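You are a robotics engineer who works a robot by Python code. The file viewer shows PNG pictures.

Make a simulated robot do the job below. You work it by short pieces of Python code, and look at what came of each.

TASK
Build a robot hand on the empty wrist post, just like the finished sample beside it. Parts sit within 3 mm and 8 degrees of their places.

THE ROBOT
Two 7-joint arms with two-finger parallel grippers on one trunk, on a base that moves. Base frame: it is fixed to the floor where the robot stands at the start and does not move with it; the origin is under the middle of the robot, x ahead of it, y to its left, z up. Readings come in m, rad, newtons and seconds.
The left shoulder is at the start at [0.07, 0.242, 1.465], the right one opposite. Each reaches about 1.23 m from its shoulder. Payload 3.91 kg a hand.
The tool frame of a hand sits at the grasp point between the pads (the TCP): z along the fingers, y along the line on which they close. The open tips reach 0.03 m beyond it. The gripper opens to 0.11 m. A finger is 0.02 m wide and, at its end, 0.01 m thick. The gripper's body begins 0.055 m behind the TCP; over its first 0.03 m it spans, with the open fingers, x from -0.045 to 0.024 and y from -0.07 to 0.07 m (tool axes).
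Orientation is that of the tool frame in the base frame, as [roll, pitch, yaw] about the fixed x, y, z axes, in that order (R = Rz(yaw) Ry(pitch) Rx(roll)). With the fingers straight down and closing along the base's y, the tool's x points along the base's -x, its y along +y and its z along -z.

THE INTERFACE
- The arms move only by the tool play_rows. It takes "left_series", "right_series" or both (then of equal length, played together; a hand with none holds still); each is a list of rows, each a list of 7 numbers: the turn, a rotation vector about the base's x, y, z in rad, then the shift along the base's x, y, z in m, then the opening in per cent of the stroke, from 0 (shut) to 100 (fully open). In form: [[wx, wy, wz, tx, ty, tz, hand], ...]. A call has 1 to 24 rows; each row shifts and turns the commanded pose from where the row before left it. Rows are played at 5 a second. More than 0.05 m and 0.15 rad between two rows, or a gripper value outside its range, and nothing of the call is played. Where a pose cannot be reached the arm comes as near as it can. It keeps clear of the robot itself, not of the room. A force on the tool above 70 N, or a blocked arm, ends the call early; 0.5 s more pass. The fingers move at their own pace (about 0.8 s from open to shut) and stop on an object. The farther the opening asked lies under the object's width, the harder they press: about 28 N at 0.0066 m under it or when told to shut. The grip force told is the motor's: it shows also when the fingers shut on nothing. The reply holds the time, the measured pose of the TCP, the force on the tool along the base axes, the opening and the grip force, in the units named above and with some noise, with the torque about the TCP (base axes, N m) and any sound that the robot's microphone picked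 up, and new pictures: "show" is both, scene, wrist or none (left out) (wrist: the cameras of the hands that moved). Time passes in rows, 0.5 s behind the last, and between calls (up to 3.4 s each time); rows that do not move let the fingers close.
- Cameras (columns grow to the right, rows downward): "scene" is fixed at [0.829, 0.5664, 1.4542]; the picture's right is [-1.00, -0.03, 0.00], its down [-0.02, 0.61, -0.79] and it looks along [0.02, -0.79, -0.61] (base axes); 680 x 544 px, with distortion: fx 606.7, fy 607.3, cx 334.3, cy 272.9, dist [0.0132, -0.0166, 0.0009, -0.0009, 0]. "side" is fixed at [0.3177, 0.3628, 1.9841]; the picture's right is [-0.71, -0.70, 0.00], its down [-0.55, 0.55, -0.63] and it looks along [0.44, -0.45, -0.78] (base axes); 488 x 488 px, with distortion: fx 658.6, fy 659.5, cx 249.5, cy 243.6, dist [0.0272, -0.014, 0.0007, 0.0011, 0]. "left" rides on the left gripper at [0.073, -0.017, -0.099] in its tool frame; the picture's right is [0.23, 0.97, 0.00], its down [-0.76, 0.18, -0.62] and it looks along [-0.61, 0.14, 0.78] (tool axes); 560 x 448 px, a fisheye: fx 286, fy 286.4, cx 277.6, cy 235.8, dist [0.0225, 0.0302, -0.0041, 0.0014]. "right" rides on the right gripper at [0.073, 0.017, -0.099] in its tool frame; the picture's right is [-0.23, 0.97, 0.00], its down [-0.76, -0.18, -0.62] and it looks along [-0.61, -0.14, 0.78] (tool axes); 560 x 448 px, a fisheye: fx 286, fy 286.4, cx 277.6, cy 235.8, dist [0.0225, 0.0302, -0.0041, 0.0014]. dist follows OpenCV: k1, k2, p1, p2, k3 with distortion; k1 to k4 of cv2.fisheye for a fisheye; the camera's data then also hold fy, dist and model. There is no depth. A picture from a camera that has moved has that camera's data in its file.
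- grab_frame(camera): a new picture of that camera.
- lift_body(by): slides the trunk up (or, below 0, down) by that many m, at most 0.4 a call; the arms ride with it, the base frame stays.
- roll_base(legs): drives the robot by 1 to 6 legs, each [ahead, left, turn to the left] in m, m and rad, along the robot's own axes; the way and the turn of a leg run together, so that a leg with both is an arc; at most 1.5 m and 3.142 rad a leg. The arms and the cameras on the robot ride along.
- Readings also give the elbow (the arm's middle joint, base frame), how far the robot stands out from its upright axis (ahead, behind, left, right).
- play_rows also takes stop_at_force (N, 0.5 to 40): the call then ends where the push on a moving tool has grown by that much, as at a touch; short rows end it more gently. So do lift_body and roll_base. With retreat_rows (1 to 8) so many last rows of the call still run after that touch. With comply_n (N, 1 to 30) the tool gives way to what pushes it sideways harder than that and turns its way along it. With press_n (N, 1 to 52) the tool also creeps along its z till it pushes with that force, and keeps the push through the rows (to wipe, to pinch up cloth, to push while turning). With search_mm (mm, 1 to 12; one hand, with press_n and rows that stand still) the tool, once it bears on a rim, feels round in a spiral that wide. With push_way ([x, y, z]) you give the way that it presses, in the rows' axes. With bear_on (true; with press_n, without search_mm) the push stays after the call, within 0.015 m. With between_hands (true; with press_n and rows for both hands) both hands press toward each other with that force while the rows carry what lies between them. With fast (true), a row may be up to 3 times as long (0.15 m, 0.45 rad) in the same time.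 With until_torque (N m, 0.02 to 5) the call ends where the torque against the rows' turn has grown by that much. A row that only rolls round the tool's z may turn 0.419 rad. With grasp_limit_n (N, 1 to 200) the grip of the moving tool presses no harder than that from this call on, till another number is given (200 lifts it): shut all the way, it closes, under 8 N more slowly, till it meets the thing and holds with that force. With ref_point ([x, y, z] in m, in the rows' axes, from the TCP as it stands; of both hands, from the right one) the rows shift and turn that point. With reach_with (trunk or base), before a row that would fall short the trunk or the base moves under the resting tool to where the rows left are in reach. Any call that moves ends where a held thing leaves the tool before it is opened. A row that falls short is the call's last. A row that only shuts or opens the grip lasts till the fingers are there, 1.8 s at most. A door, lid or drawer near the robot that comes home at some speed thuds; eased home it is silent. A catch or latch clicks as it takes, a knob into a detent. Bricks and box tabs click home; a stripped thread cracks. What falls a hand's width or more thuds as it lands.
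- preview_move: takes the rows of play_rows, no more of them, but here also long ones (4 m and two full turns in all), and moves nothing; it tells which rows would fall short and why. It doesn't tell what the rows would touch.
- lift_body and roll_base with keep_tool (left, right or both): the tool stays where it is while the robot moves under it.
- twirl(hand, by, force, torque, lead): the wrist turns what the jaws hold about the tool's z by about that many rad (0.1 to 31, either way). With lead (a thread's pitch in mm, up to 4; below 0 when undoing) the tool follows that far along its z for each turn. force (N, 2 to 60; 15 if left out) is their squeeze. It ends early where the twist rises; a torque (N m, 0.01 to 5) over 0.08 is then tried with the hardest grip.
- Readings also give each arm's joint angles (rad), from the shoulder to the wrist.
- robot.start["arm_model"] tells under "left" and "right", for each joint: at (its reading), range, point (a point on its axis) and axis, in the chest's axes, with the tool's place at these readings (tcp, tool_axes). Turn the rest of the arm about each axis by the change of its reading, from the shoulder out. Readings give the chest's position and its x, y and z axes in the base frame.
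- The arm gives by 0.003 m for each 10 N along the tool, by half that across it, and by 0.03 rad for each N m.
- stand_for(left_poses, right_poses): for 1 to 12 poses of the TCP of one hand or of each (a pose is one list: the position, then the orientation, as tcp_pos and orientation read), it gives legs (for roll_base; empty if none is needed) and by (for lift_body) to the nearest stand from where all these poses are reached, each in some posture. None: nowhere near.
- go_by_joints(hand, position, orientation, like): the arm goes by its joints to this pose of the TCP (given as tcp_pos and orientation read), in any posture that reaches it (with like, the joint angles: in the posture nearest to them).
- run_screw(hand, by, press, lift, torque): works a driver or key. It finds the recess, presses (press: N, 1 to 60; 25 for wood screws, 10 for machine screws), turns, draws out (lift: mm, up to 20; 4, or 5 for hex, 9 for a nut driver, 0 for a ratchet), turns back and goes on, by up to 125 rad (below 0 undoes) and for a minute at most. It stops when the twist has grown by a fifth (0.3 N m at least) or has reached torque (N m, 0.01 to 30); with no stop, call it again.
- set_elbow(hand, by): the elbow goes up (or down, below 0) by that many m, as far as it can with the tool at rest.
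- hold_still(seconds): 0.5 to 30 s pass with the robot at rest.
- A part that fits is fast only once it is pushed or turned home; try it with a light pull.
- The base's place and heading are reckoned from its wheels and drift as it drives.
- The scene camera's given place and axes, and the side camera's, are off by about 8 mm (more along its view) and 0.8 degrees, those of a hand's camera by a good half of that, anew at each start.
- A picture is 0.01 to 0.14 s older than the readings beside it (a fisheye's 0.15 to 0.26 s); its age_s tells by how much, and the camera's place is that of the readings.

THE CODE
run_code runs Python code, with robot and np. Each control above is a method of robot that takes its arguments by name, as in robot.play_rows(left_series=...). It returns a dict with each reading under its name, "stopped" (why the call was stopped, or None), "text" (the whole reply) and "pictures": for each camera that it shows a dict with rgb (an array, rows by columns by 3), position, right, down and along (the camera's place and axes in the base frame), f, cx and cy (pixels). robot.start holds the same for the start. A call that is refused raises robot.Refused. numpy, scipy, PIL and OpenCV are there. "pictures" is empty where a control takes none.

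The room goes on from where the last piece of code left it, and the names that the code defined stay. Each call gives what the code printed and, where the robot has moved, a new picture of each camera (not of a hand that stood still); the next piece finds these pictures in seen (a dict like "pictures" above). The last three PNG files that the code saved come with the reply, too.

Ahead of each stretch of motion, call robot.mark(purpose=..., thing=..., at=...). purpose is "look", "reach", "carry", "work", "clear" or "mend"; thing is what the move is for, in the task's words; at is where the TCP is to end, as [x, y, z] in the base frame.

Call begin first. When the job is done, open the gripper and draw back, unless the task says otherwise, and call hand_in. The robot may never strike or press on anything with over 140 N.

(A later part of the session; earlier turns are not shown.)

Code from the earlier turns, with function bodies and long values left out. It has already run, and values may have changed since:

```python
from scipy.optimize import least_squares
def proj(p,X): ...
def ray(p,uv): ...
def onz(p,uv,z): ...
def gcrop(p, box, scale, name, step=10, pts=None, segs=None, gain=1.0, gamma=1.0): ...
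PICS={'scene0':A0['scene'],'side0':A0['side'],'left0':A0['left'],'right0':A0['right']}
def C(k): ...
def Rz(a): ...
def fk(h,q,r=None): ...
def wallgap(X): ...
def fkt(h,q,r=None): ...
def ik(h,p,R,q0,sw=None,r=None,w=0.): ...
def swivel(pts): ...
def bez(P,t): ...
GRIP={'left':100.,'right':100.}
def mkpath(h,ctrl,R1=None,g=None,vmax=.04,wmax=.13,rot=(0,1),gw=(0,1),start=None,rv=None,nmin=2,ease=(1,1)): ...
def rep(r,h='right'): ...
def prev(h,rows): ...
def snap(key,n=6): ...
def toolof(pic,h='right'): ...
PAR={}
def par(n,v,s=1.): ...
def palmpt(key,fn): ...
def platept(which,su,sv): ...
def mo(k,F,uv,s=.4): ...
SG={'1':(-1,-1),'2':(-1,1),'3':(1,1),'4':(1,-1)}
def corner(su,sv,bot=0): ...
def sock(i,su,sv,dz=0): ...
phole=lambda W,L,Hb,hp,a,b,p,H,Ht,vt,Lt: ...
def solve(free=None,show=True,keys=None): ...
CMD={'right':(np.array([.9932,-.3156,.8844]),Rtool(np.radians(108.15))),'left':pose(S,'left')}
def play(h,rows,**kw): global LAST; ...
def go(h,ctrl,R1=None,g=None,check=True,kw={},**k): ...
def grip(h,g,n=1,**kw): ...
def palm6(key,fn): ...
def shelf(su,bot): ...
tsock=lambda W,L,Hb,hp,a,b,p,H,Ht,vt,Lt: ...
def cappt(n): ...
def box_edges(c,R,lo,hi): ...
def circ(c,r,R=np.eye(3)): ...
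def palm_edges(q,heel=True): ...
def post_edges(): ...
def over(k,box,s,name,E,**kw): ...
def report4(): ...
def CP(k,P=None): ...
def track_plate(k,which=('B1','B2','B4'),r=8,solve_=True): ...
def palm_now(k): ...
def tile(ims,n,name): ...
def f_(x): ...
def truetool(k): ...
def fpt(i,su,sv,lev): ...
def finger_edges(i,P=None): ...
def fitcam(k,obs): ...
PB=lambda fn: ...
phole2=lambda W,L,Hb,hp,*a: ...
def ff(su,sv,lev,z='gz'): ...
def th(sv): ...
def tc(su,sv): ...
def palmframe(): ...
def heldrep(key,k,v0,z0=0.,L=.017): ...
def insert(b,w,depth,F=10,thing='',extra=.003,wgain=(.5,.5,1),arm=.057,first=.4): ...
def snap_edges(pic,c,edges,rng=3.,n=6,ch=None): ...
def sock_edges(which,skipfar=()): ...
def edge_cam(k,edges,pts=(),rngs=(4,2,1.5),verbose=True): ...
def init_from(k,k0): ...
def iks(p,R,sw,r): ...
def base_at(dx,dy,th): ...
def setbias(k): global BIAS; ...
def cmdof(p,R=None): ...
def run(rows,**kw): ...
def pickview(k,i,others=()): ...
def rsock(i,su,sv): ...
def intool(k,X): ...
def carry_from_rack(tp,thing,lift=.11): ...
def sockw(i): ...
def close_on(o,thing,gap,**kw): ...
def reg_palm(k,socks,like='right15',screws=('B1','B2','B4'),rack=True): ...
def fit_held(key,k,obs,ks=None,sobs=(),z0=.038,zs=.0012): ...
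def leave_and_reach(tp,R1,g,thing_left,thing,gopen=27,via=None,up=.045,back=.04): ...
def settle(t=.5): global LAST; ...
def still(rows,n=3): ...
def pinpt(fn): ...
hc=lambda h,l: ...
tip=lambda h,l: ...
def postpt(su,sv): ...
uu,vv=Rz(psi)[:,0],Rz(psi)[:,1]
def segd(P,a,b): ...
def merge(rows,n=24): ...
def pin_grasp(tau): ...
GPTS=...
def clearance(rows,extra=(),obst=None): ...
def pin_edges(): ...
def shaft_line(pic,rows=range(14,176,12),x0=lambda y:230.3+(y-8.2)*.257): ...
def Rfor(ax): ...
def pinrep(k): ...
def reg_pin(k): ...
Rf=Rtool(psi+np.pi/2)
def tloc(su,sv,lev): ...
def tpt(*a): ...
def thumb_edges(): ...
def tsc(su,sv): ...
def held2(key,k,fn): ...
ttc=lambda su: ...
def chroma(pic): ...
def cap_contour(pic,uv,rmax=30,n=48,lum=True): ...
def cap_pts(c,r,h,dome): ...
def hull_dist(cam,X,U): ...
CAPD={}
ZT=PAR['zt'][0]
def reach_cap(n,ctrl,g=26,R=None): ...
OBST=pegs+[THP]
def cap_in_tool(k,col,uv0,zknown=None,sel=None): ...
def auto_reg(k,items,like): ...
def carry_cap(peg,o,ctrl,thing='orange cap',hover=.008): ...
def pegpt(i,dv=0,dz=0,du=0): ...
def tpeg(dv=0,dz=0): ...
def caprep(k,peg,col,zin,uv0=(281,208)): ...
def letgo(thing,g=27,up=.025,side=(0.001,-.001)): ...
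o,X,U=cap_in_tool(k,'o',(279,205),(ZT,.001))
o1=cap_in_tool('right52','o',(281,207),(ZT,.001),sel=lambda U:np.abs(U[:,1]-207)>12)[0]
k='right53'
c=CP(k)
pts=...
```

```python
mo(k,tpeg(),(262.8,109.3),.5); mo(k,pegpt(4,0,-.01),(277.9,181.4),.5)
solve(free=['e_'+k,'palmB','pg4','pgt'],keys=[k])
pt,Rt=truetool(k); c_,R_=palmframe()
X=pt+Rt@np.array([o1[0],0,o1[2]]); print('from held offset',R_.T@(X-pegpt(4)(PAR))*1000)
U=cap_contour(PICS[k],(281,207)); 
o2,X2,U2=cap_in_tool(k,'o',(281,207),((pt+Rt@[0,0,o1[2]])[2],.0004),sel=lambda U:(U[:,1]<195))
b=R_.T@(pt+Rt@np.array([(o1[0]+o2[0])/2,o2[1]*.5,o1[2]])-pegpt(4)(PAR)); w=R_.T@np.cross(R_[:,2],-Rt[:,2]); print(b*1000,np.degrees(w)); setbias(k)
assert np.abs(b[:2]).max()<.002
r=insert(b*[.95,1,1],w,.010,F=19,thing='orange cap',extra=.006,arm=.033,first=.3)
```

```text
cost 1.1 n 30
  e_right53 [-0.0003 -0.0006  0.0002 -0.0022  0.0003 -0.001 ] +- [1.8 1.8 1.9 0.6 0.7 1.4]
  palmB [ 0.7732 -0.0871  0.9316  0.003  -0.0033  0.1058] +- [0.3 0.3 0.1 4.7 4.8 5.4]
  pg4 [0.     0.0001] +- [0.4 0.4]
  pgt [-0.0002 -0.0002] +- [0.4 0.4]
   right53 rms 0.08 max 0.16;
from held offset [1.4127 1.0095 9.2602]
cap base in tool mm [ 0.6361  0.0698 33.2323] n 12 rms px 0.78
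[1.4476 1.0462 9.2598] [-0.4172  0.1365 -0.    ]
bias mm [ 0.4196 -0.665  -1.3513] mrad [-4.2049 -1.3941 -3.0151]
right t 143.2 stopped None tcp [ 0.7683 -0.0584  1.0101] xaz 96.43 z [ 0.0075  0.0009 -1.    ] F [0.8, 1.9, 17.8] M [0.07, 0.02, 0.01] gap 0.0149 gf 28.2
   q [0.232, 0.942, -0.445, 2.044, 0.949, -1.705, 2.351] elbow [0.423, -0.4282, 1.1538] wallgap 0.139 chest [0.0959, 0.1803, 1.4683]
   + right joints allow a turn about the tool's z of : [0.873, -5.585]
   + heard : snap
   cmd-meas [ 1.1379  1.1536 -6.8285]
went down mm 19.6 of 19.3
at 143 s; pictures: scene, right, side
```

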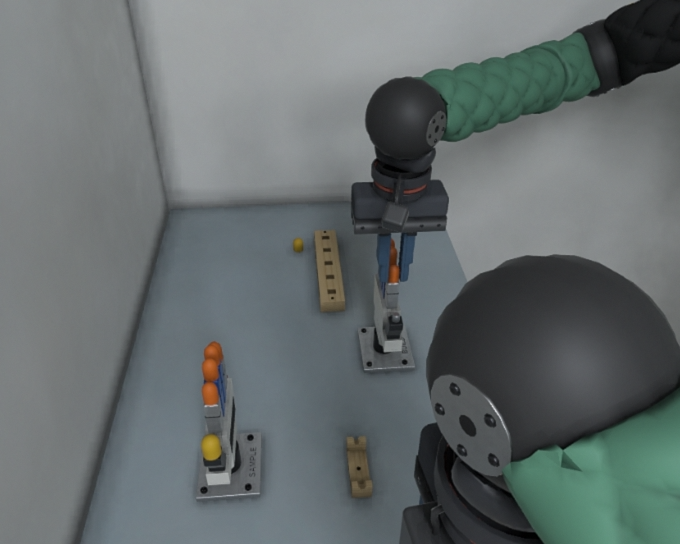

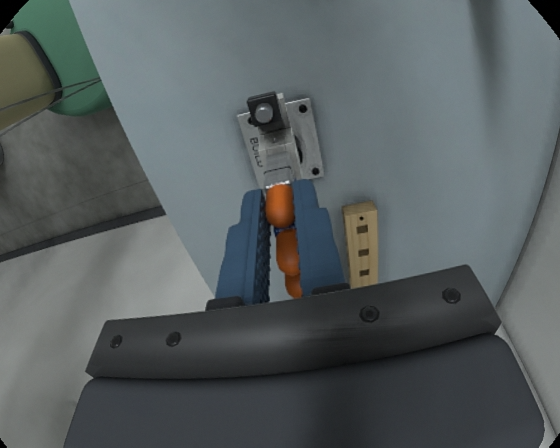

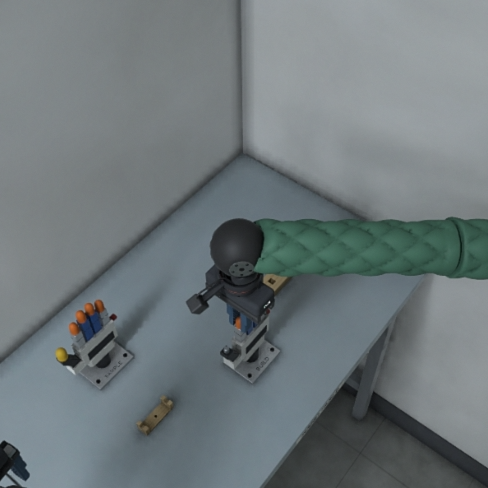

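```python
c=CP('right47'); CYp=np.r_[PAR['CY'],ZT]
for uv in [(259,160),(238,85),(217,10)]:
    X=onz(c,uv,.839); print(X,(X-CYp)@uu,(X-CYp)@vv)
X=cap_in_tool('right47','y',(319,77),(ZT,.0007))[1]; print(X)
print(GPTS)
gcrop(PICS['right47'],(180,0,380,260),4,'a.png',step=20)
```

```text
[ 0.8953 -0.3789  0.839 ] -0.03222892013434176 -0.026717486114491127
[ 0.8925 -0.3462  0.839 ] -0.03141605997831663 0.0061125629921248495
[ 0.89   -0.3169  0.839 ] -0.030659535761517528 0.035546690573826006
cap base in tool mm [59.8781 30.1915 33.8614] n 48 rms px 0.18
[ 0.9242 -0.3488  0.8168]
[(-0.01, -0.03, 0.03), (-0.01, -0.03, 0), (-0.01, -0.03, -0.03), (-0.01, 0, 0.03), (-0.01, 0, 0), (-0.01, 0, -0.03), (-0.01, 0.03, 0.03), (-0.01, 0.03, 0), (-0.01, 0.03, -0.03), (0.01, -0.03, 0.03), (0.01, -0.03, 0), (0.01, -0.03, -0.03), (0.01, 0, 0.03), (0.01, 0, 0), (0.01, 0, -0.03), (0.01, 0.03, 0.03), (0.01, 0.03, 0), (0.01, 0.03, -0.03), (-0.045, -0.06, -0.055), (-0.045, -0.03, -0.055), (-0.045, 0, -0.055), (-0.045, 0.03, -0.055), (-0.045, 0.06, -0.055), (0, -0.06, -0.055), (0, -0.03, -0.055), (0, 0, -0.055), (0, 0.03, -0.055), (0, 0.06, -0.055), (0.024, -0.06, -0.055), (0.024, -0.03, -0.055), (0.024, 0, -0.055), (0.024, 0.03, -0.055), (0.024, 0.06, -0.055), (0.1, 0, -0.07), (0.1, 0, -0.11), (0.1, 0.035, -0.07), (0.1, 0.035, -0.11)]
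at 143 s; pictures: a.png
```

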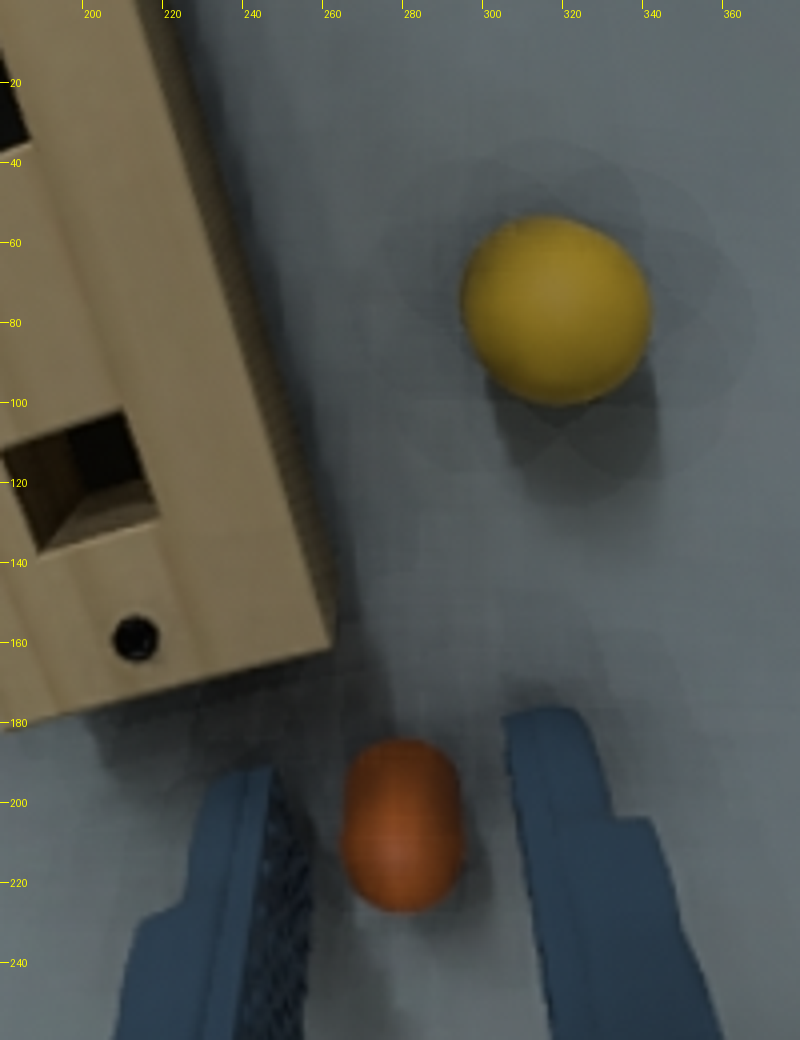

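```python
OBST[3]=OBST[3]+[0,0,.014]
r=letgo('orange cap',up=.038,side=(.002,.001))
BIAS=(np.array([-.0007,-.0005,-.0025]),np.eye(3))
r=reach_cap('CY',lambda p,t:[p+[.04,0,.025],p+[.09,-.09,.02],t+[-.01,.02,.15],t+[0,0,.10]],g=24.5)
k='right54'; snap(k); init_from(k,'right47'); c=CP(k); print(proj(c,PAR['R1']),proj(c,PAR['R2']))
o,X,U=cap_in_tool(k,'y',(281,205),(ZT,.0007)); print(X); setbias(k)
```

```text
right t 144.5 stopped None tcp [ 0.772  -0.0569  1.0601] xaz 96.31 z [ 0.0043  0.0025 -1.    ] F [-0.7, -0.3, 0.0] M [-0.03, 0.0, 0.0] gap 0.03 gf 0.1
   q [0.279, 0.963, -0.421, 2.093, 1.012, -1.775, 2.381] elbow [0.4379, -0.4322, 1.1689] wallgap 0.133 chest [0.0987, 0.1804, 1.4676]
   + right joints allow a turn about the tool's z of : [0.698, -5.411]
   cmd-meas [-0.5621  0.6536  0.1715]
[[0.801, -0.074, 1.071], [0.823, -0.104, 1.069], [0.841, -0.137, 1.062], [0.856, -0.169, 1.052], [0.87, -0.202, 1.039], [0.883, -0.234, 1.024], [0.895, -0.265, 1.007], [0.906, -0.294, 0.987], [0.915, -0.321, 0.962], [0.922, -0.34, 0.931], [0.925, -0.348, 0.895], [0.925, -0.348, 0.866], [0.925, -0.348, 0.857], [0.925, -0.348, 0.853]]
[0.028 0.03  0.047 0.07  0.101 0.132 0.14  0.152 0.168 0.183 0.19  0.191 0.191 0.191]
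16 rows: every row is in reach
right t 147.8 stopped None tcp [ 0.9242 -0.3494  0.8528] xaz 96.14 z [ 0.0059 -0.0024 -1.    ] F [-0.2, 0.3, -1.1] M [0.01, 0.03, -0.02] gap 0.0282 gf 0.0
   q [0.269, 0.967, -0.394, 1.304, 1.016, -1.356, 1.709] elbow [0.4378, -0.436, 1.1692] wallgap 0.129 chest [0.0989, 0.178, 1.4676]
   + left_mean force : [-0.03, 0.15, 0.1]
   + right_mean force : [0.08, -0.2, -0.12]
   + right joints allow a turn about the tool's z of : [2.618, -4.712]
   cmd-meas [0.8833 1.065  0.5758]
[[  30.657  -119.1254]] [[203.3612 267.0474]]
cap base in tool mm [ 1.2785 -0.1085 33.0591] n 48 rms px 0.15
[ 0.9232 -0.349   0.8168]
bias mm [-1.7986 -1.8295 -3.5415] mrad [ -3.2133  -5.3838 -10.1861]
at 148 s; pictures: scene, right, side
```

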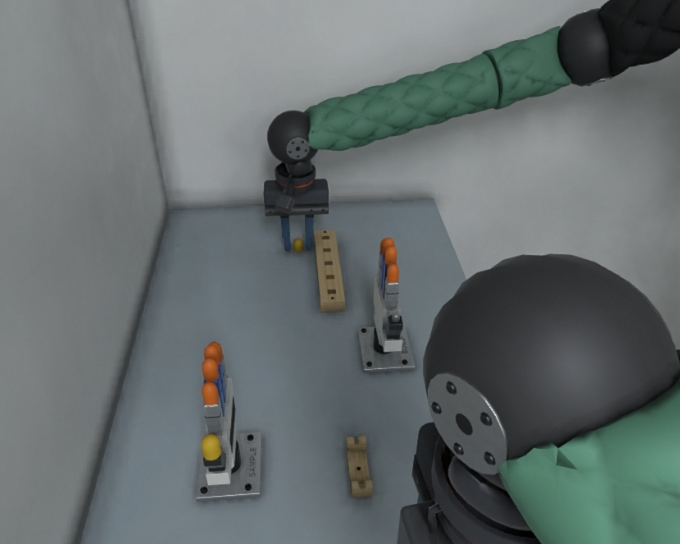

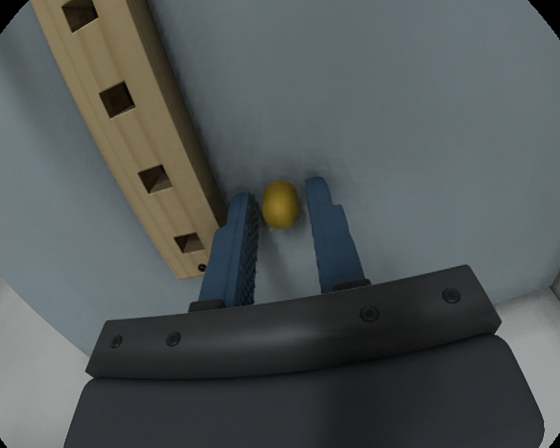

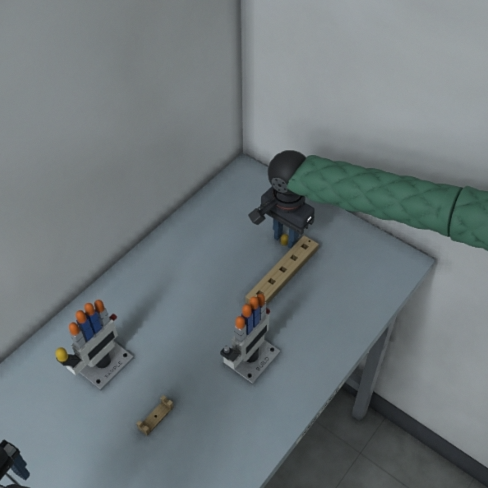

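```python
r=close_on(o,'yellow cap',(.016,.021))
snap('right55'); init_from('right55','right54')
o1=cap_in_tool('right55','y',(281,205),(ZT,.0007),sel=lambda U:np.abs(U[:,1]-205)>13)[0]
print(tpeg()(PAR))
```

```text
right t 148.4 stopped None tcp [ 0.9246 -0.3498  0.8525] xaz 96.14 z [ 0.0047 -0.0005 -1.    ] F [-0.1, -0.9, -0.5] M [0.0, -0.04, 0.01] gap 0.0183 gf 28.1
   q [0.271, 0.967, -0.394, 1.3, 1.018, -1.356, 1.705] elbow [0.4378, -0.4341, 1.174] wallgap 0.131 chest [0.0989, 0.178, 1.4676]
   + left_mean force : [0.19, -0.29, 0.1]
   + right_mean force : [0.19, -0.19, 0.14]
   + right joints allow a turn about the tool's z of : [2.618, -4.712]
   cmd-meas [0.4833 1.465  0.8758]
cap base in tool mm [ 1.7898  0.024  32.2694] n 28 rms px 0.37
[ 0.7656 -0.0184  0.9488]
at 148 s; pictures: scene, right, side
```

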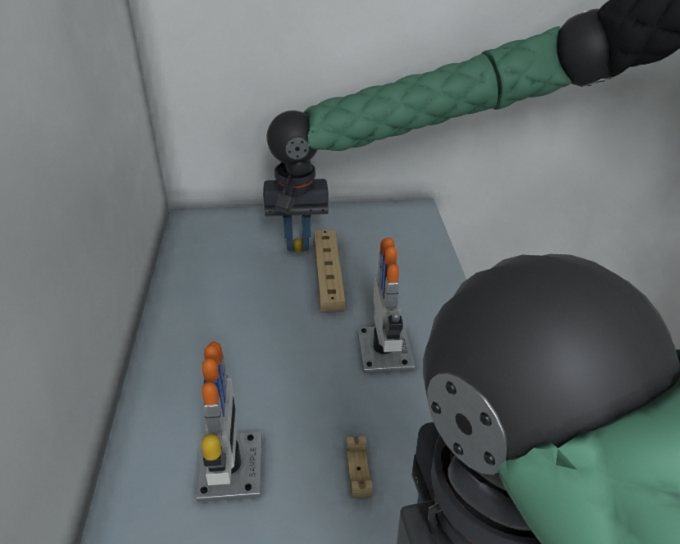

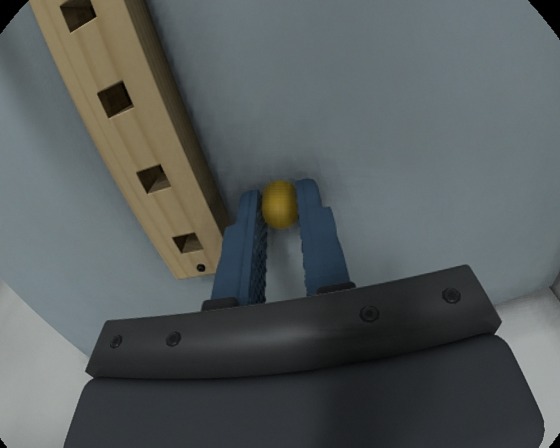

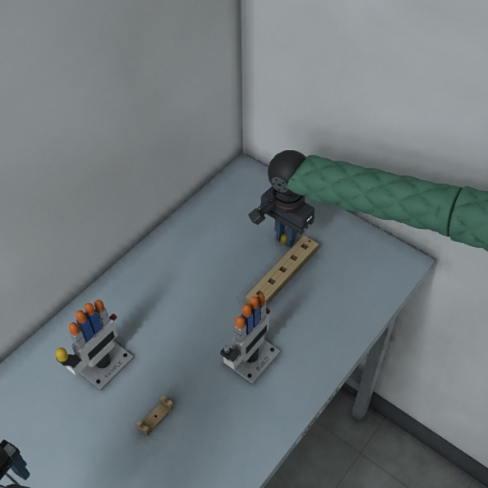

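```python
BIAS=(np.array([-.0002,-.0006,-.0018]),np.eye(3))
def plan_only(peg,o,ctrl,hover=.008):
    tp=peg+[0,0,hover]-Rf@np.array([o[0],0,o[2]]); tgt,Rc=cmdof(tp,Rf); p=CMD['right'][0]
    rows=mkpath('right',[p+[0,0,.08]]+ctrl(p,tgt)+[tgt+[0,0,.02],tgt],Rc,0,start=CMD['right'],vmax=.038,rot=(.1,.8))
    print(np.round(p+np.cumsum(np.array(rows)[:,3:6],0),3).tolist()); 
    a=clearance(rows,extra=[(o[0],0,o[2])],obst=OBST[:4]); b=clearance(rows,extra=[(o[0],0,o[2])],obst=OBST[4:]); print(a,b); return a,b
ct=lambda p,t:[p+[-.005,.04,.18],t+[.13,.0,.05],t+[.04,.04,.045]]
a,b=plan_only(tpeg()(PAR),o1,ct)
assert a.min()>.022
r=carry_cap(tpeg()(PAR),o1,ct,thing='yellow cap',hover=.008)
k='right56'; snap(k); init_from(k,'right53'); c=CP(k)
pts=np.vstack([proj(c,platept('B',*SG[j])(PAR)) for j in '1234']+[proj(c,tpeg()(PAR)),proj(c,tpeg(0,-.01)(PAR))]); print(pts,proj(c,PAR['R1']))
gcrop(PICS[k],(210,120,370,260),5,'a.png',gamma=.8,step=10,pts=pts)
```

```text
[[0.925, -0.348, 0.87], [0.924, -0.338, 0.904], [0.921, -0.318, 0.934], [0.917, -0.292, 0.958], [0.912, -0.261, 0.977], [0.905, -0.229, 0.992], [0.897, -0.196, 1.003], [0.887, -0.162, 1.012], [0.875, -0.128, 1.019], [0.861, -0.095, 1.024], [0.844, -0.064, 1.026], [0.822, -0.035, 1.024], [0.793, -0.016, 1.016], [0.771, -0.017, 1.002], [0.766, -0.02, 0.991]]
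[0.191 0.184 0.169 0.153 0.141 0.125 0.103 0.088 0.068 0.057 0.043 0.025 0.028 0.03  0.027] [0.274 0.267 0.254 0.237 0.22  0.203 0.189 0.168 0.136 0.105 0.076 0.051 0.037 0.02  0.008]
[[0.925, -0.348, 0.87], [0.924, -0.338, 0.904], [0.921, -0.318, 0.934], [0.917, -0.292, 0.958], [0.912, -0.261, 0.977], [0.905, -0.229, 0.992], [0.897, -0.196, 1.003], [0.887, -0.162, 1.012], [0.875, -0.128, 1.019], [0.861, -0.095, 1.024], [0.844, -0.064, 1.026], [0.822, -0.035, 1.024], [0.793, -0.016, 1.016], [0.771, -0.017, 1.002], [0.766, -0.02, 0.991]]
[0.191 0.184 0.169 0.153 0.141 0.125 0.103 0.088 0.068 0.057 0.043 0.025 0.028 0.02  0.008]
18 rows: every row is in reach
right t 152.2 stopped None tcp [ 0.7666 -0.021   0.9916] xaz 96.14 z [ 0.0047 -0.0005 -1.    ] F [-0.5, 0.1, 0.3] M [0.02, 0.02, -0.03] gap 0.0183 gf 27.9
   q [0.258, 0.876, -0.497, 2.035, 0.892, -1.724, 2.389] elbow [0.4307, -0.3992, 1.1262] wallgap 0.167 chest [0.0983, 0.1803, 1.4686]
   + left_mean force : [-0.11, 0.05, -0.48]
   + right_mean force : [-0.12, 0.0, 0.12]
   + right joints allow a turn about the tool's z of : [0.873, -5.585]
   cmd-meas [-0.5581  1.4459 -0.7039]
[[277.8538 217.5481]
 [260.4478 160.6741]
 [311.68   149.1612]
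 [323.1509 208.3024]
 [279.8232 187.9894]
 [279.6254 179.6141]] [[367.1577 251.5939]]
at 152 s; pictures: scene, right, side, a.png
```

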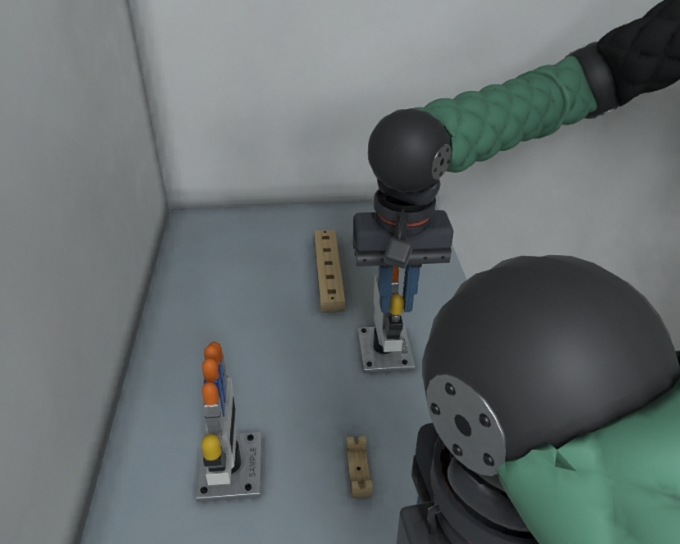

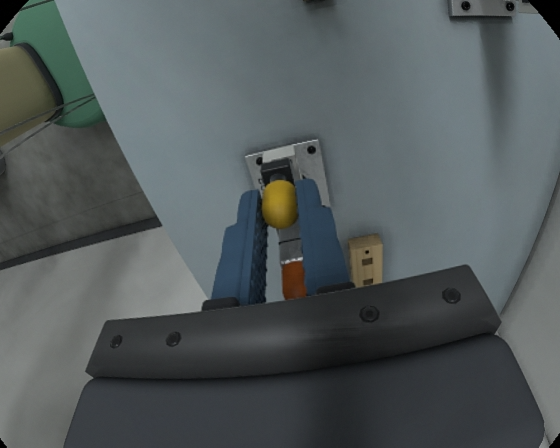

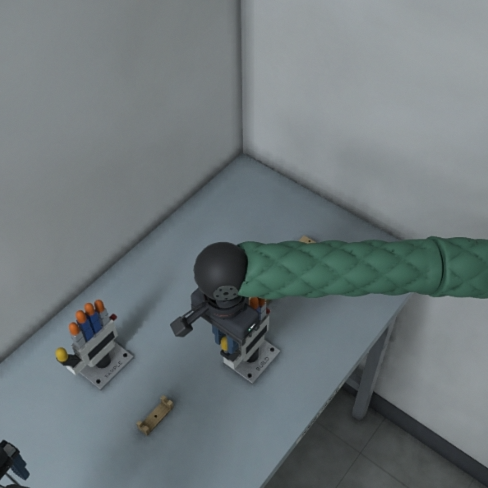

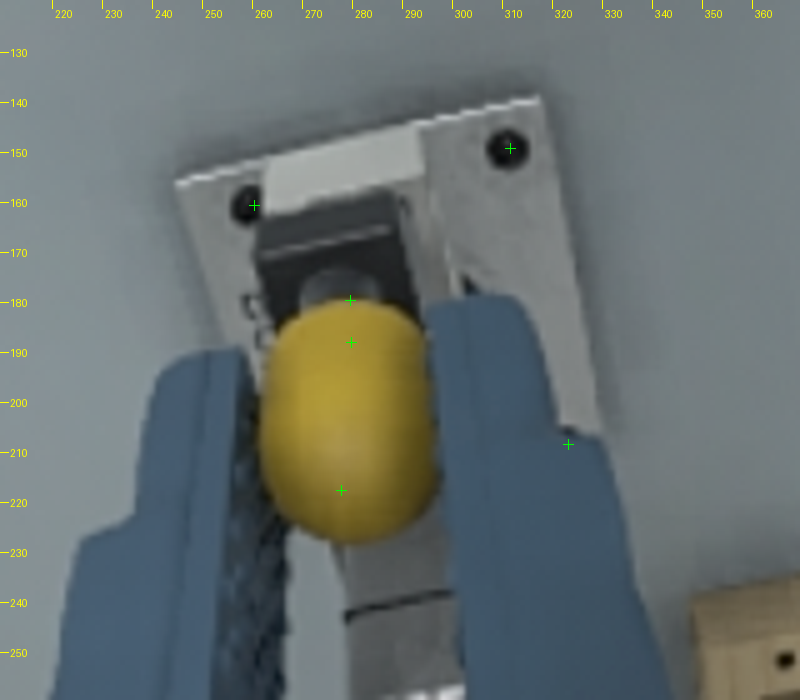

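```python
print([ (j,proj(c,platept('Sm',*SG[j])(PAR))) for j in '1234'])
items=['B3','R1']+['S'+j for j in '1234' if 4<proj(c,platept('Sm',*SG[j])(PAR))[0][1] and proj(c,platept('Sm',*SG[j])(PAR))[0][0]<520]
print(items); auto_reg(k,items,'right53'); c=CP(k)
pts=np.vstack([proj(c,tpeg()(PAR)),proj(c,tpeg(0,-.01)(PAR)),proj(c,tpeg(.005,-.01)(PAR))]); print(pts)
gcrop(PICS[k],(255,150,305,195),14,'a.png',gamma=.6,step=5,pts=pts)
```

```text
[('1', array([[465.7338,   5.2394]])), ('2', array([[457.8838, -75.2823]])), ('3', array([[506.0873, -71.1636]])), ('4', array([[509.764,   6.185]]))]
['B3', 'R1', 'S1', 'S4']
cost 1.0 n 18
  e_right56 [-0.0003 -0.0003  0.0001 -0.0016  0.0001 -0.0008] +- [1.8 1.9 1.6 0.6 0.7 0.7]
   right56 rms 0.16 max 0.25;
[[278.6573 188.3546]
 [278.5139 179.9481]
 [276.4819 172.6067]]
at 152 s; pictures: a.png
```

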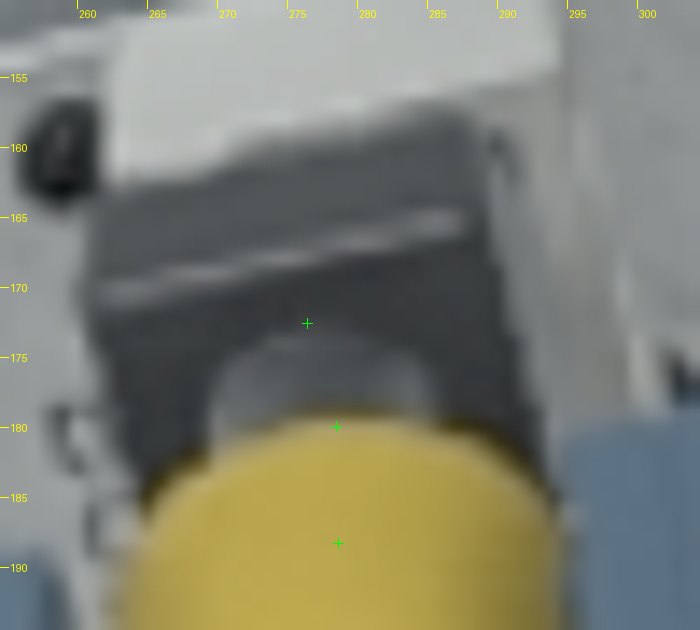

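```python
mo(k,tpeg(0,-.01),(277.6,180.1),.4)
solve(free=['e_'+k,'palmB','pgt'],keys=[k])
b,w=caprep(k,tpeg()(PAR),'y',o1[2],uv0=(281,204)); setbias(k)
assert np.abs(b[:2]).max()<.002
r=insert(b*[.9,1,1],w,.010,F=16,thing='yellow cap',extra=.005,arm=.033,first=.3)
```

```text
cost 1.4 n 28
  e_right56 [-0.0006 -0.0006  0.     -0.0014 -0.0001 -0.0007] +- [1.8 1.9 1.4 0.6 0.6 0.7]
  palmB [ 0.7731 -0.0871  0.9316  0.0031 -0.0034  0.107 ] +- [0.3 0.3 0.1 4.8 5.  5.5]
  pgt [-0.0003 -0.0001] +- [0.4 0.4]
   right56 rms 0.17 max 0.33;
cap base in tool mm [ 2.4617  0.1662 31.626 ] n 29 rms px 0.43
cap base from peg top mm [0.9183 0.1061 7.328 ] tilt deg [-0.308  -0.0263 -0.    ]
bias mm [ 0.2557 -0.9025 -3.0966] mrad [-1.8586 -4.0561 -8.3055]
right t 153.7 stopped None tcp [ 0.7643 -0.0189  0.9734] xaz 96.03 z [ 0.0044  0.0025 -1.    ] F [-1.1, 5.8, 10.1] M [0.04, 0.01, -0.01] gap 0.0183 gf 27.9
   q [0.243, 0.866, -0.506, 2.012, 0.873, -1.696, 2.375] elbow [0.4272, -0.3967, 1.1213] wallgap 0.169 chest [0.0961, 0.1808, 1.4688]
   + right joints allow a turn about the tool's z of : [1.047, -5.585]
   + heard : snap
   cmd-meas [ 0.9484 -0.9352 -4.8319]
went down mm 18.2 of 17.3
at 154 s; pictures: scene, right, side
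```

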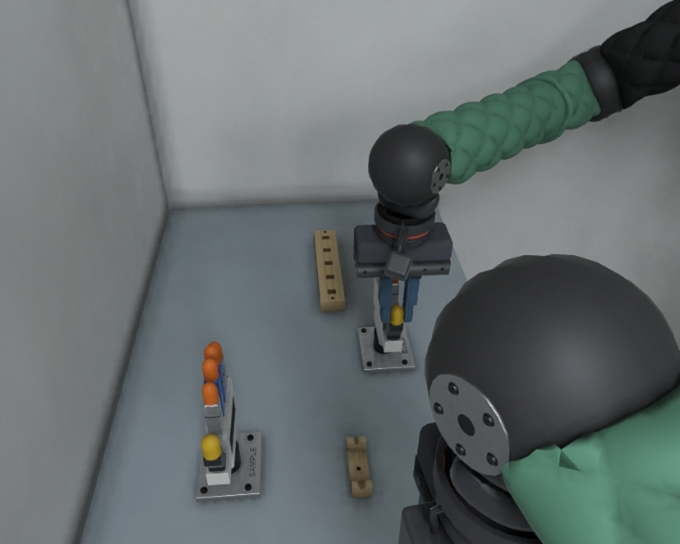

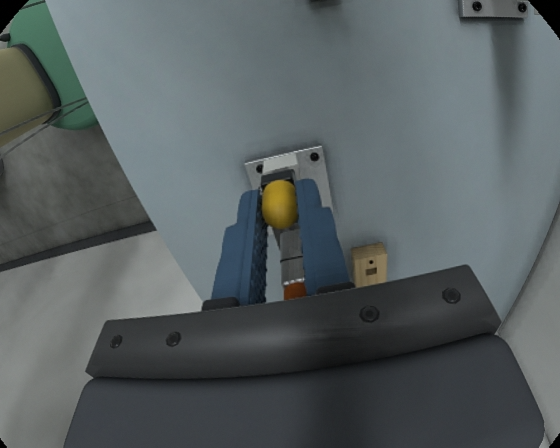

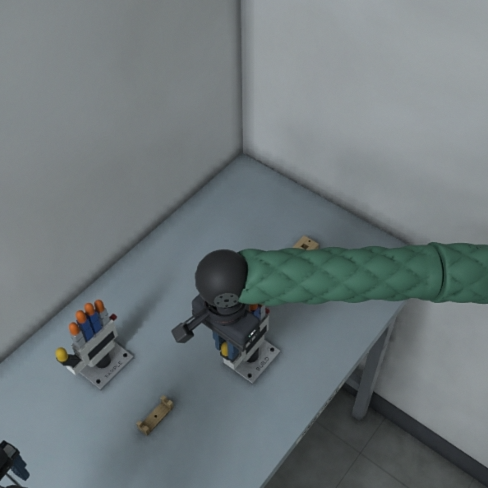

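```python
p,R=CMD['right']; end=p+[.02,-.005,.20]
robot.mark(purpose='clear',thing='yellow cap',at=end.tolist())
rows=[[0,0,0,0,.0005,.002,30],[0,0,0,0,.0005,.003,30],[0,0,0,0,.001,.012,32]]
GRIP['right']=32; p1=p+[0,.002,.017]
rows+=mkpath('right',[p1+[0,.008,.06],p1+[.005,.005,.12],end],R,100,start=(p1,R),vmax=.038,ease=(1,1),gw=(.1,.9))
print(clearance(rows,obst=OBST[:4]))
r=run(still(rows,2))
snap('right57'); snap('scene57'); snap('side57')
gcrop(PICS['side57'],(40,270,300,400),4,'a.png',gamma=.8,step=20)
gcrop(PICS['scene57'],(180,220,440,510),3,'b.png',gamma=.8,step=20)
```

```text
[0.016 0.019 0.029 0.03  0.033 0.048 0.075 0.101 0.121 0.131]
12 rows: every row is in reach
right t 156.2 stopped None tcp [ 0.7849 -0.0258  1.1686] xaz 96.03 z [ 0.0069 -0.0023 -1.    ] F [0.5, -0.7, 0.2] M [-0.01, 0.0, 0.01] gap 0.1098 gf 0.0
   q [0.616, 1.056, -0.639, 2.135, 1.22, -1.817, 2.538] elbow [0.5079, -0.4372, 1.2522] wallgap 0.120 chest [0.0984, 0.18, 1.4669]
   + left_mean force : [0.22, 0.42, 0.14]
   + right_mean force : [-0.2, -0.19, 0.23]
   + right joints allow a turn about the tool's z of : [0.524, -5.585]
   cmd-meas [ 0.3484  0.9648 -0.0319]
at 156 s; pictures: scene, right, side, a.png, b.png
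```

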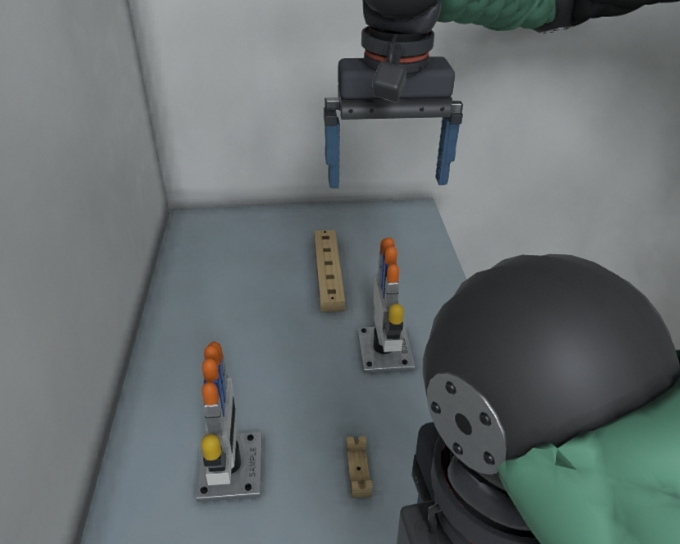

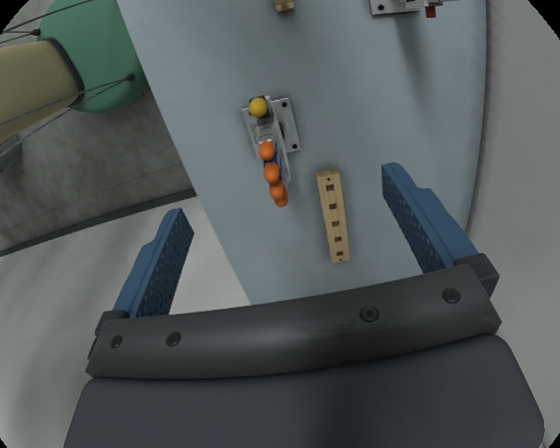

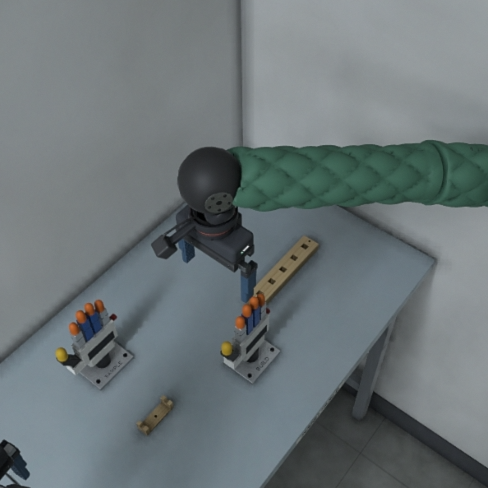

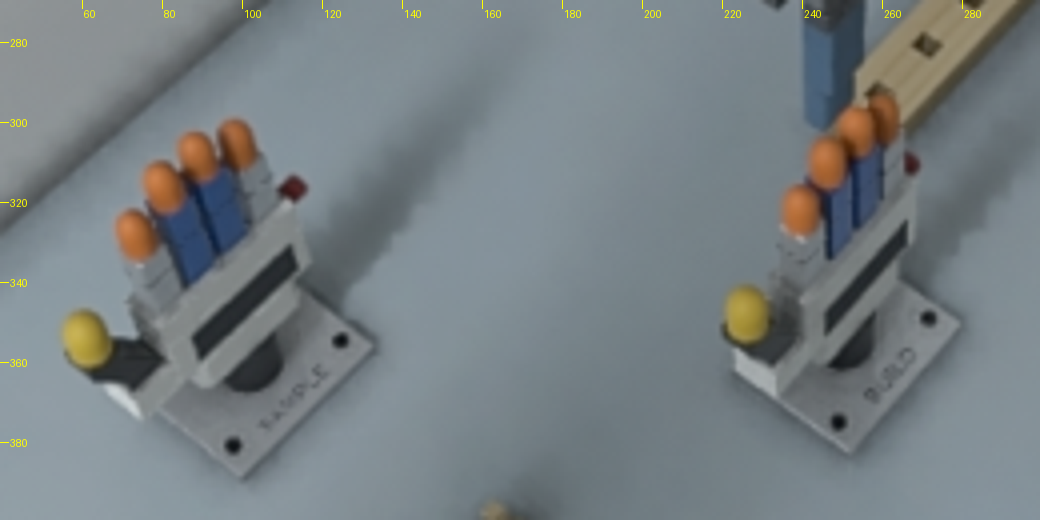

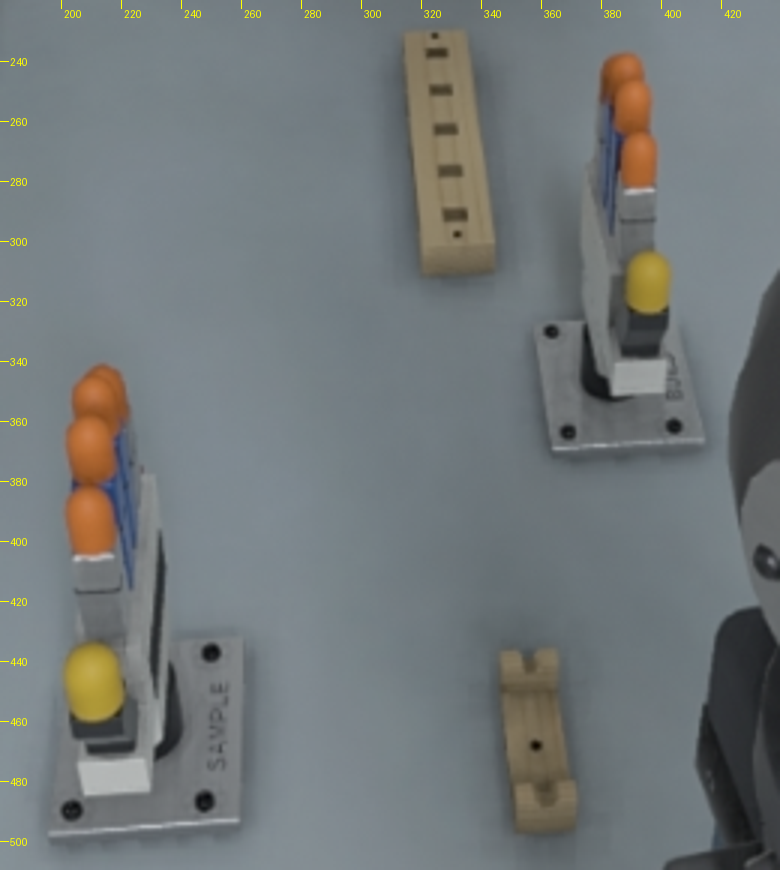

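```python
print([n for n in PAR if not n.startswith('e_')])
print(PAR.get('palmSm'),PAR.get('palmS'),PAR['palmB'],PAR.get('B'),PAR.get('Sm'))
cs,cd=CP('scene57'),CP('side57')
# plate screw check
for nm in('B','Sm'):
    for cam,c,key in(('scene',cs,'scene57'),('side',cd,'side57')):
        print(nm,cam,[np.round(proj(c,platept(nm,*SG[j])(PAR))[0],1).tolist() for j in '1234'])
gcrop(PICS['side57'],(45,290,135,380),10,'a.png',gamma=.8,step=10)
gcrop(PICS['side57'],(200,285,290,375),10,'b.png',gamma=.8,step=10)
```

```text
['cam_scene', 'cam_side', 'cam_left', 'cam_right', 'zt', 'plate', 'B', 'Sm', 'pd', 'palm1', 'palm0', 'capz', 'R1', 'CY', 'C1', 'C2', 'C3', 'PS', 'R2', 'G4', 'G5', 'palm4', 'C4', 'in_scene', 'in_side', 'in_left', 'in_right', 'palmS', 'fd', 'gz', 'bz', 'zr', 'F1', 'F2', 'F3', 'F4', 'F5', 'palmB', 'td', 'h2', 'rs', 'h1', 'h5', 'h4', 'pin', 'pinL', 'post', 'tm', 'ht', 'tt', 'pg1', 'pg2', 'pg3', 'pg4', 'pr', 'pgt']
None [ 0.9724  0.1271  0.9315  0.0001 -0.0003  0.1074] [ 0.7731 -0.0871  0.9316  0.0031 -0.0034  0.107 ] [ 0.7731 -0.0869  0.1093] [0.9722 0.1269]
B scene [[396.2, 328.6], [403.9, 361.8], [368.8, 363.7], [363.2, 330.2]]
B side [[271.7, 349.2], [249.2, 375.1], [228.5, 360.1], [251.2, 335.1]]
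Sm scene [[250.0, 436.9], [247.8, 486.5], [203.8, 489.4], [209.2, 439.4]]
Sm side [[124.7, 354.8], [97.8, 381.0], [79.4, 365.9], [106.3, 340.5]]
at 156 s; pictures: a.png, b.png
```

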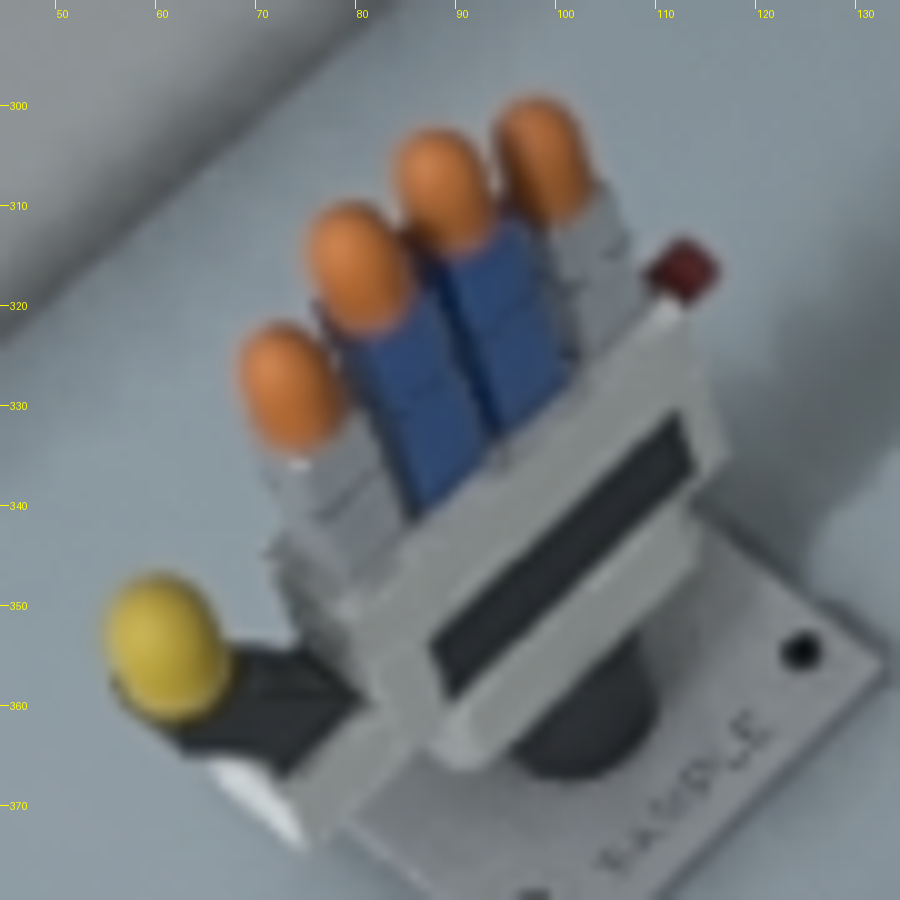

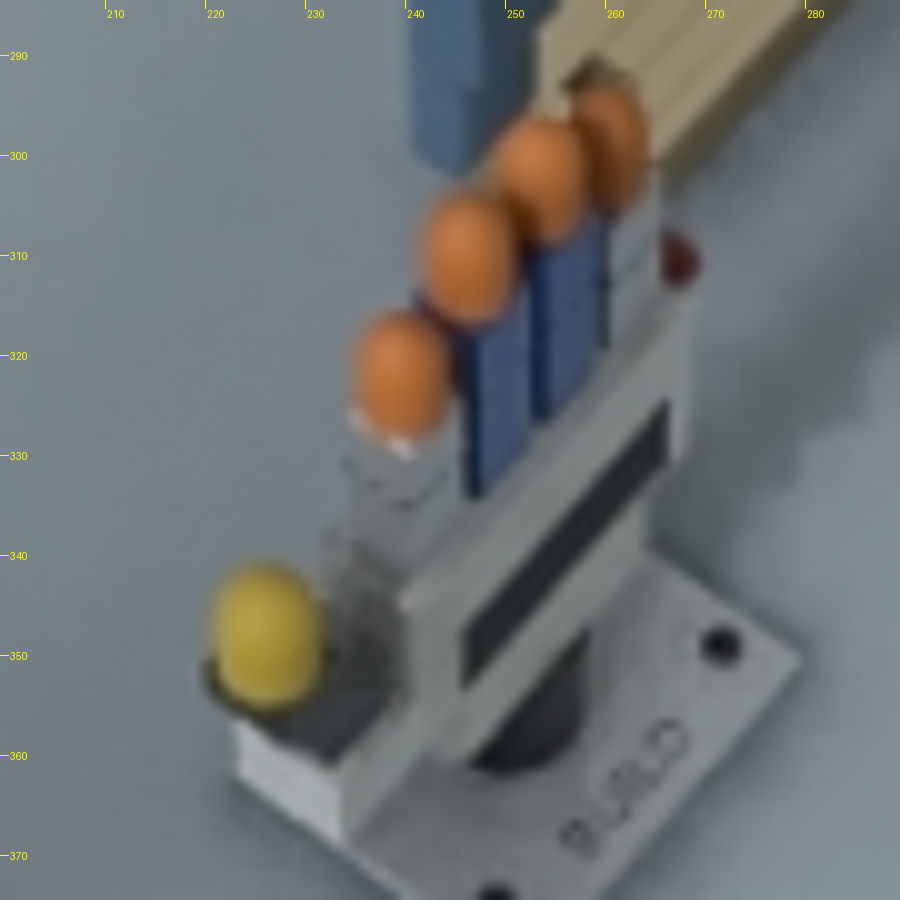

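```python
def nominal(nm):
    c0=np.r_[PAR[nm][:2],.9316]; Rr=Rz(PAR['B'][2]); P=PAR
    L=[np.array([0,(i-2.5)*P['pd'][6],(P['gz'] if i in(1,4) else P['bz'])[2]-.01]) for i in(1,2,3,4)]+[np.array([0,P['pd'][9]+P['tm'][2],-P['pd'][8]+P['tm'][4]-.01])]
    return [c0+Rr@l for l in L],Rr
res={}
for nm in('Sm','B'):
    N,Rr=nominal(nm)
    for i,X0 in enumerate(N):
        col='y' if i==4 else 'o'; data=[]
        for key in('scene57','side57'):
            c=CP(key); uv=proj(c,X0+[0,0,.014])[0]
            try:
                U=cap_contour(PICS[key],uv,rmax=18)
                if len(U)==0: continue
                d=hull_dist(c,cap_pts(X0,*CAPD[col]),U); U=U[np.abs(d)<2.5]
                for j,Xj in enumerate(N):
                    if j!=i and len(U):
                        dj=hull_dist(c,cap_pts(Xj,*CAPD['y' if j==4 else 'o']),U); U=U[np.abs(dj)>2]
                if len(U)>5: data.append((c,U))
            except Exception as e: print(e)
        f=lambda x:np.concatenate([hull_dist(c,cap_pts(x,*CAPD[col]),U)/.4 for c,U in data]+[(x-X0)/.005])
        s=least_squares(f,X0,loss='soft_l1',x_scale=.001); res[nm,i]=Rr.T@(s.x-X0)*1000
        print(nm,i+1,np.round(res[nm,i],1),[len(U) for c,U in data])
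for i in range(5): print('build - sample, cap',i+1,np.round(res['B',i]-res['Sm',i],1))
# pin head: same local point projected on both
for nm,uv in(('Sm',(112.8,316.6)),):
    c=CP('side57'); c0=np.r_[PAR[nm][:2],.9316]; v=ray(c,uv); t=((c0-c['position'])@uu)/(v@uu); X=c['position']+v*t; l=X-c0
    print('sample pin head local',Rz(PAR['B'][2]).T@l,'-> in build px',proj(c,np.r_[PAR['B'][:2],.9316]+l))
```

```text
Sm 1 [ 0.8 -0.4  1. ] [27, 39]
Sm 2 [ 1.  -1.1  0.4] [13, 36]
Sm 3 [ 0.9 -0.8  1.1] [24, 41]
Sm 4 [ 0.9 -0.7  0.8] [39, 48]
Sm 5 [ 0.5 -0.4  0.9] [38, 48]
B 1 [ 0.6 -1.4  1.4] [19, 10]
B 2 [ 0.6 -0.1  2.6] [15, 17]
B 3 [ 0.3 -0.9  1.6] [18, 29]
B 4 [-0.  -1.4  1. ] [35, 42]
B 5 [-0.5 -0.8  0.8] [48, 48]
build - sample, cap 1 [-0.1 -1.   0.4]
build - sample, cap 2 [-0.4  1.   2.3]
build - sample, cap 3 [-0.6 -0.1  0.5]
build - sample, cap 4 [-0.9 -0.7  0.2]
build - sample, cap 5 [-1.  -0.4 -0.1]
sample pin head local [ 0.     -0.0511 -0.0096] -> in build px [[266.6638 310.9992]]
at 156 s; pictures: none, as the robot has not moved
```

```python
from scipy.spatial import ConvexHull
from PIL import Image, ImageDraw
def outline(key,box,sc,fn,nm,off=np.zeros(3),gamma=.8):
    c=CP(key); a=PICS[key]['rgb']; im=Image.fromarray((255*(a/255.)**gamma).astype('uint8')).crop(box).resize(((box[2]-box[0])*sc,(box[3]-box[1])*sc),Image.BICUBIC); d=ImageDraw.Draw(im)
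    N,Rr=nominal(nm)
    for i,X in enumerate(N):
        U=proj(c,cap_pts(X+off,*CAPD['y' if i==4 else 'o'])); H=U[ConvexHull(U).vertices]; H=(H+.5-box[:2])*sc
        d.line([tuple(h) for h in np.vstack([H,H[:1]])],fill=(0,255,0),width=1)
    if fn: im.save(fn)
    return im
def side_by(ims,fn):
    W=sum(i.width for i in ims); o=Image.new('RGB',(W,max(i.height for i in ims))); x=0
    for i in ims: o.paste(i,(x,0)); x+=i.width
    o.save(fn)
side_by([outline('scene57',(370,230,410,290),14,None,'B'),outline('scene57',(195,335,230,410),12,None,'Sm')],'a.png')
side_by([outline('side57',(230,288,270,335),15,None,'B'),outline('side57',(65,293,107,340),15,None,'Sm')],'b.png')
auto_reg('right57',['B3','B4','R1','R2','S1'],'right56')
outline('right57',(240,90,310,215),8,'c.png','B');
```

```text
cost 0.8 n 20
  e_right57 [ 0.0001 -0.0001 -0.0002 -0.0008  0.0007  0.0012] +- [1.8 1.8 1.7 0.9 1.1 1.1]
   right57 rms 0.12 max 0.27;
at 156 s; pictures: a.png, b.png, c.png
```

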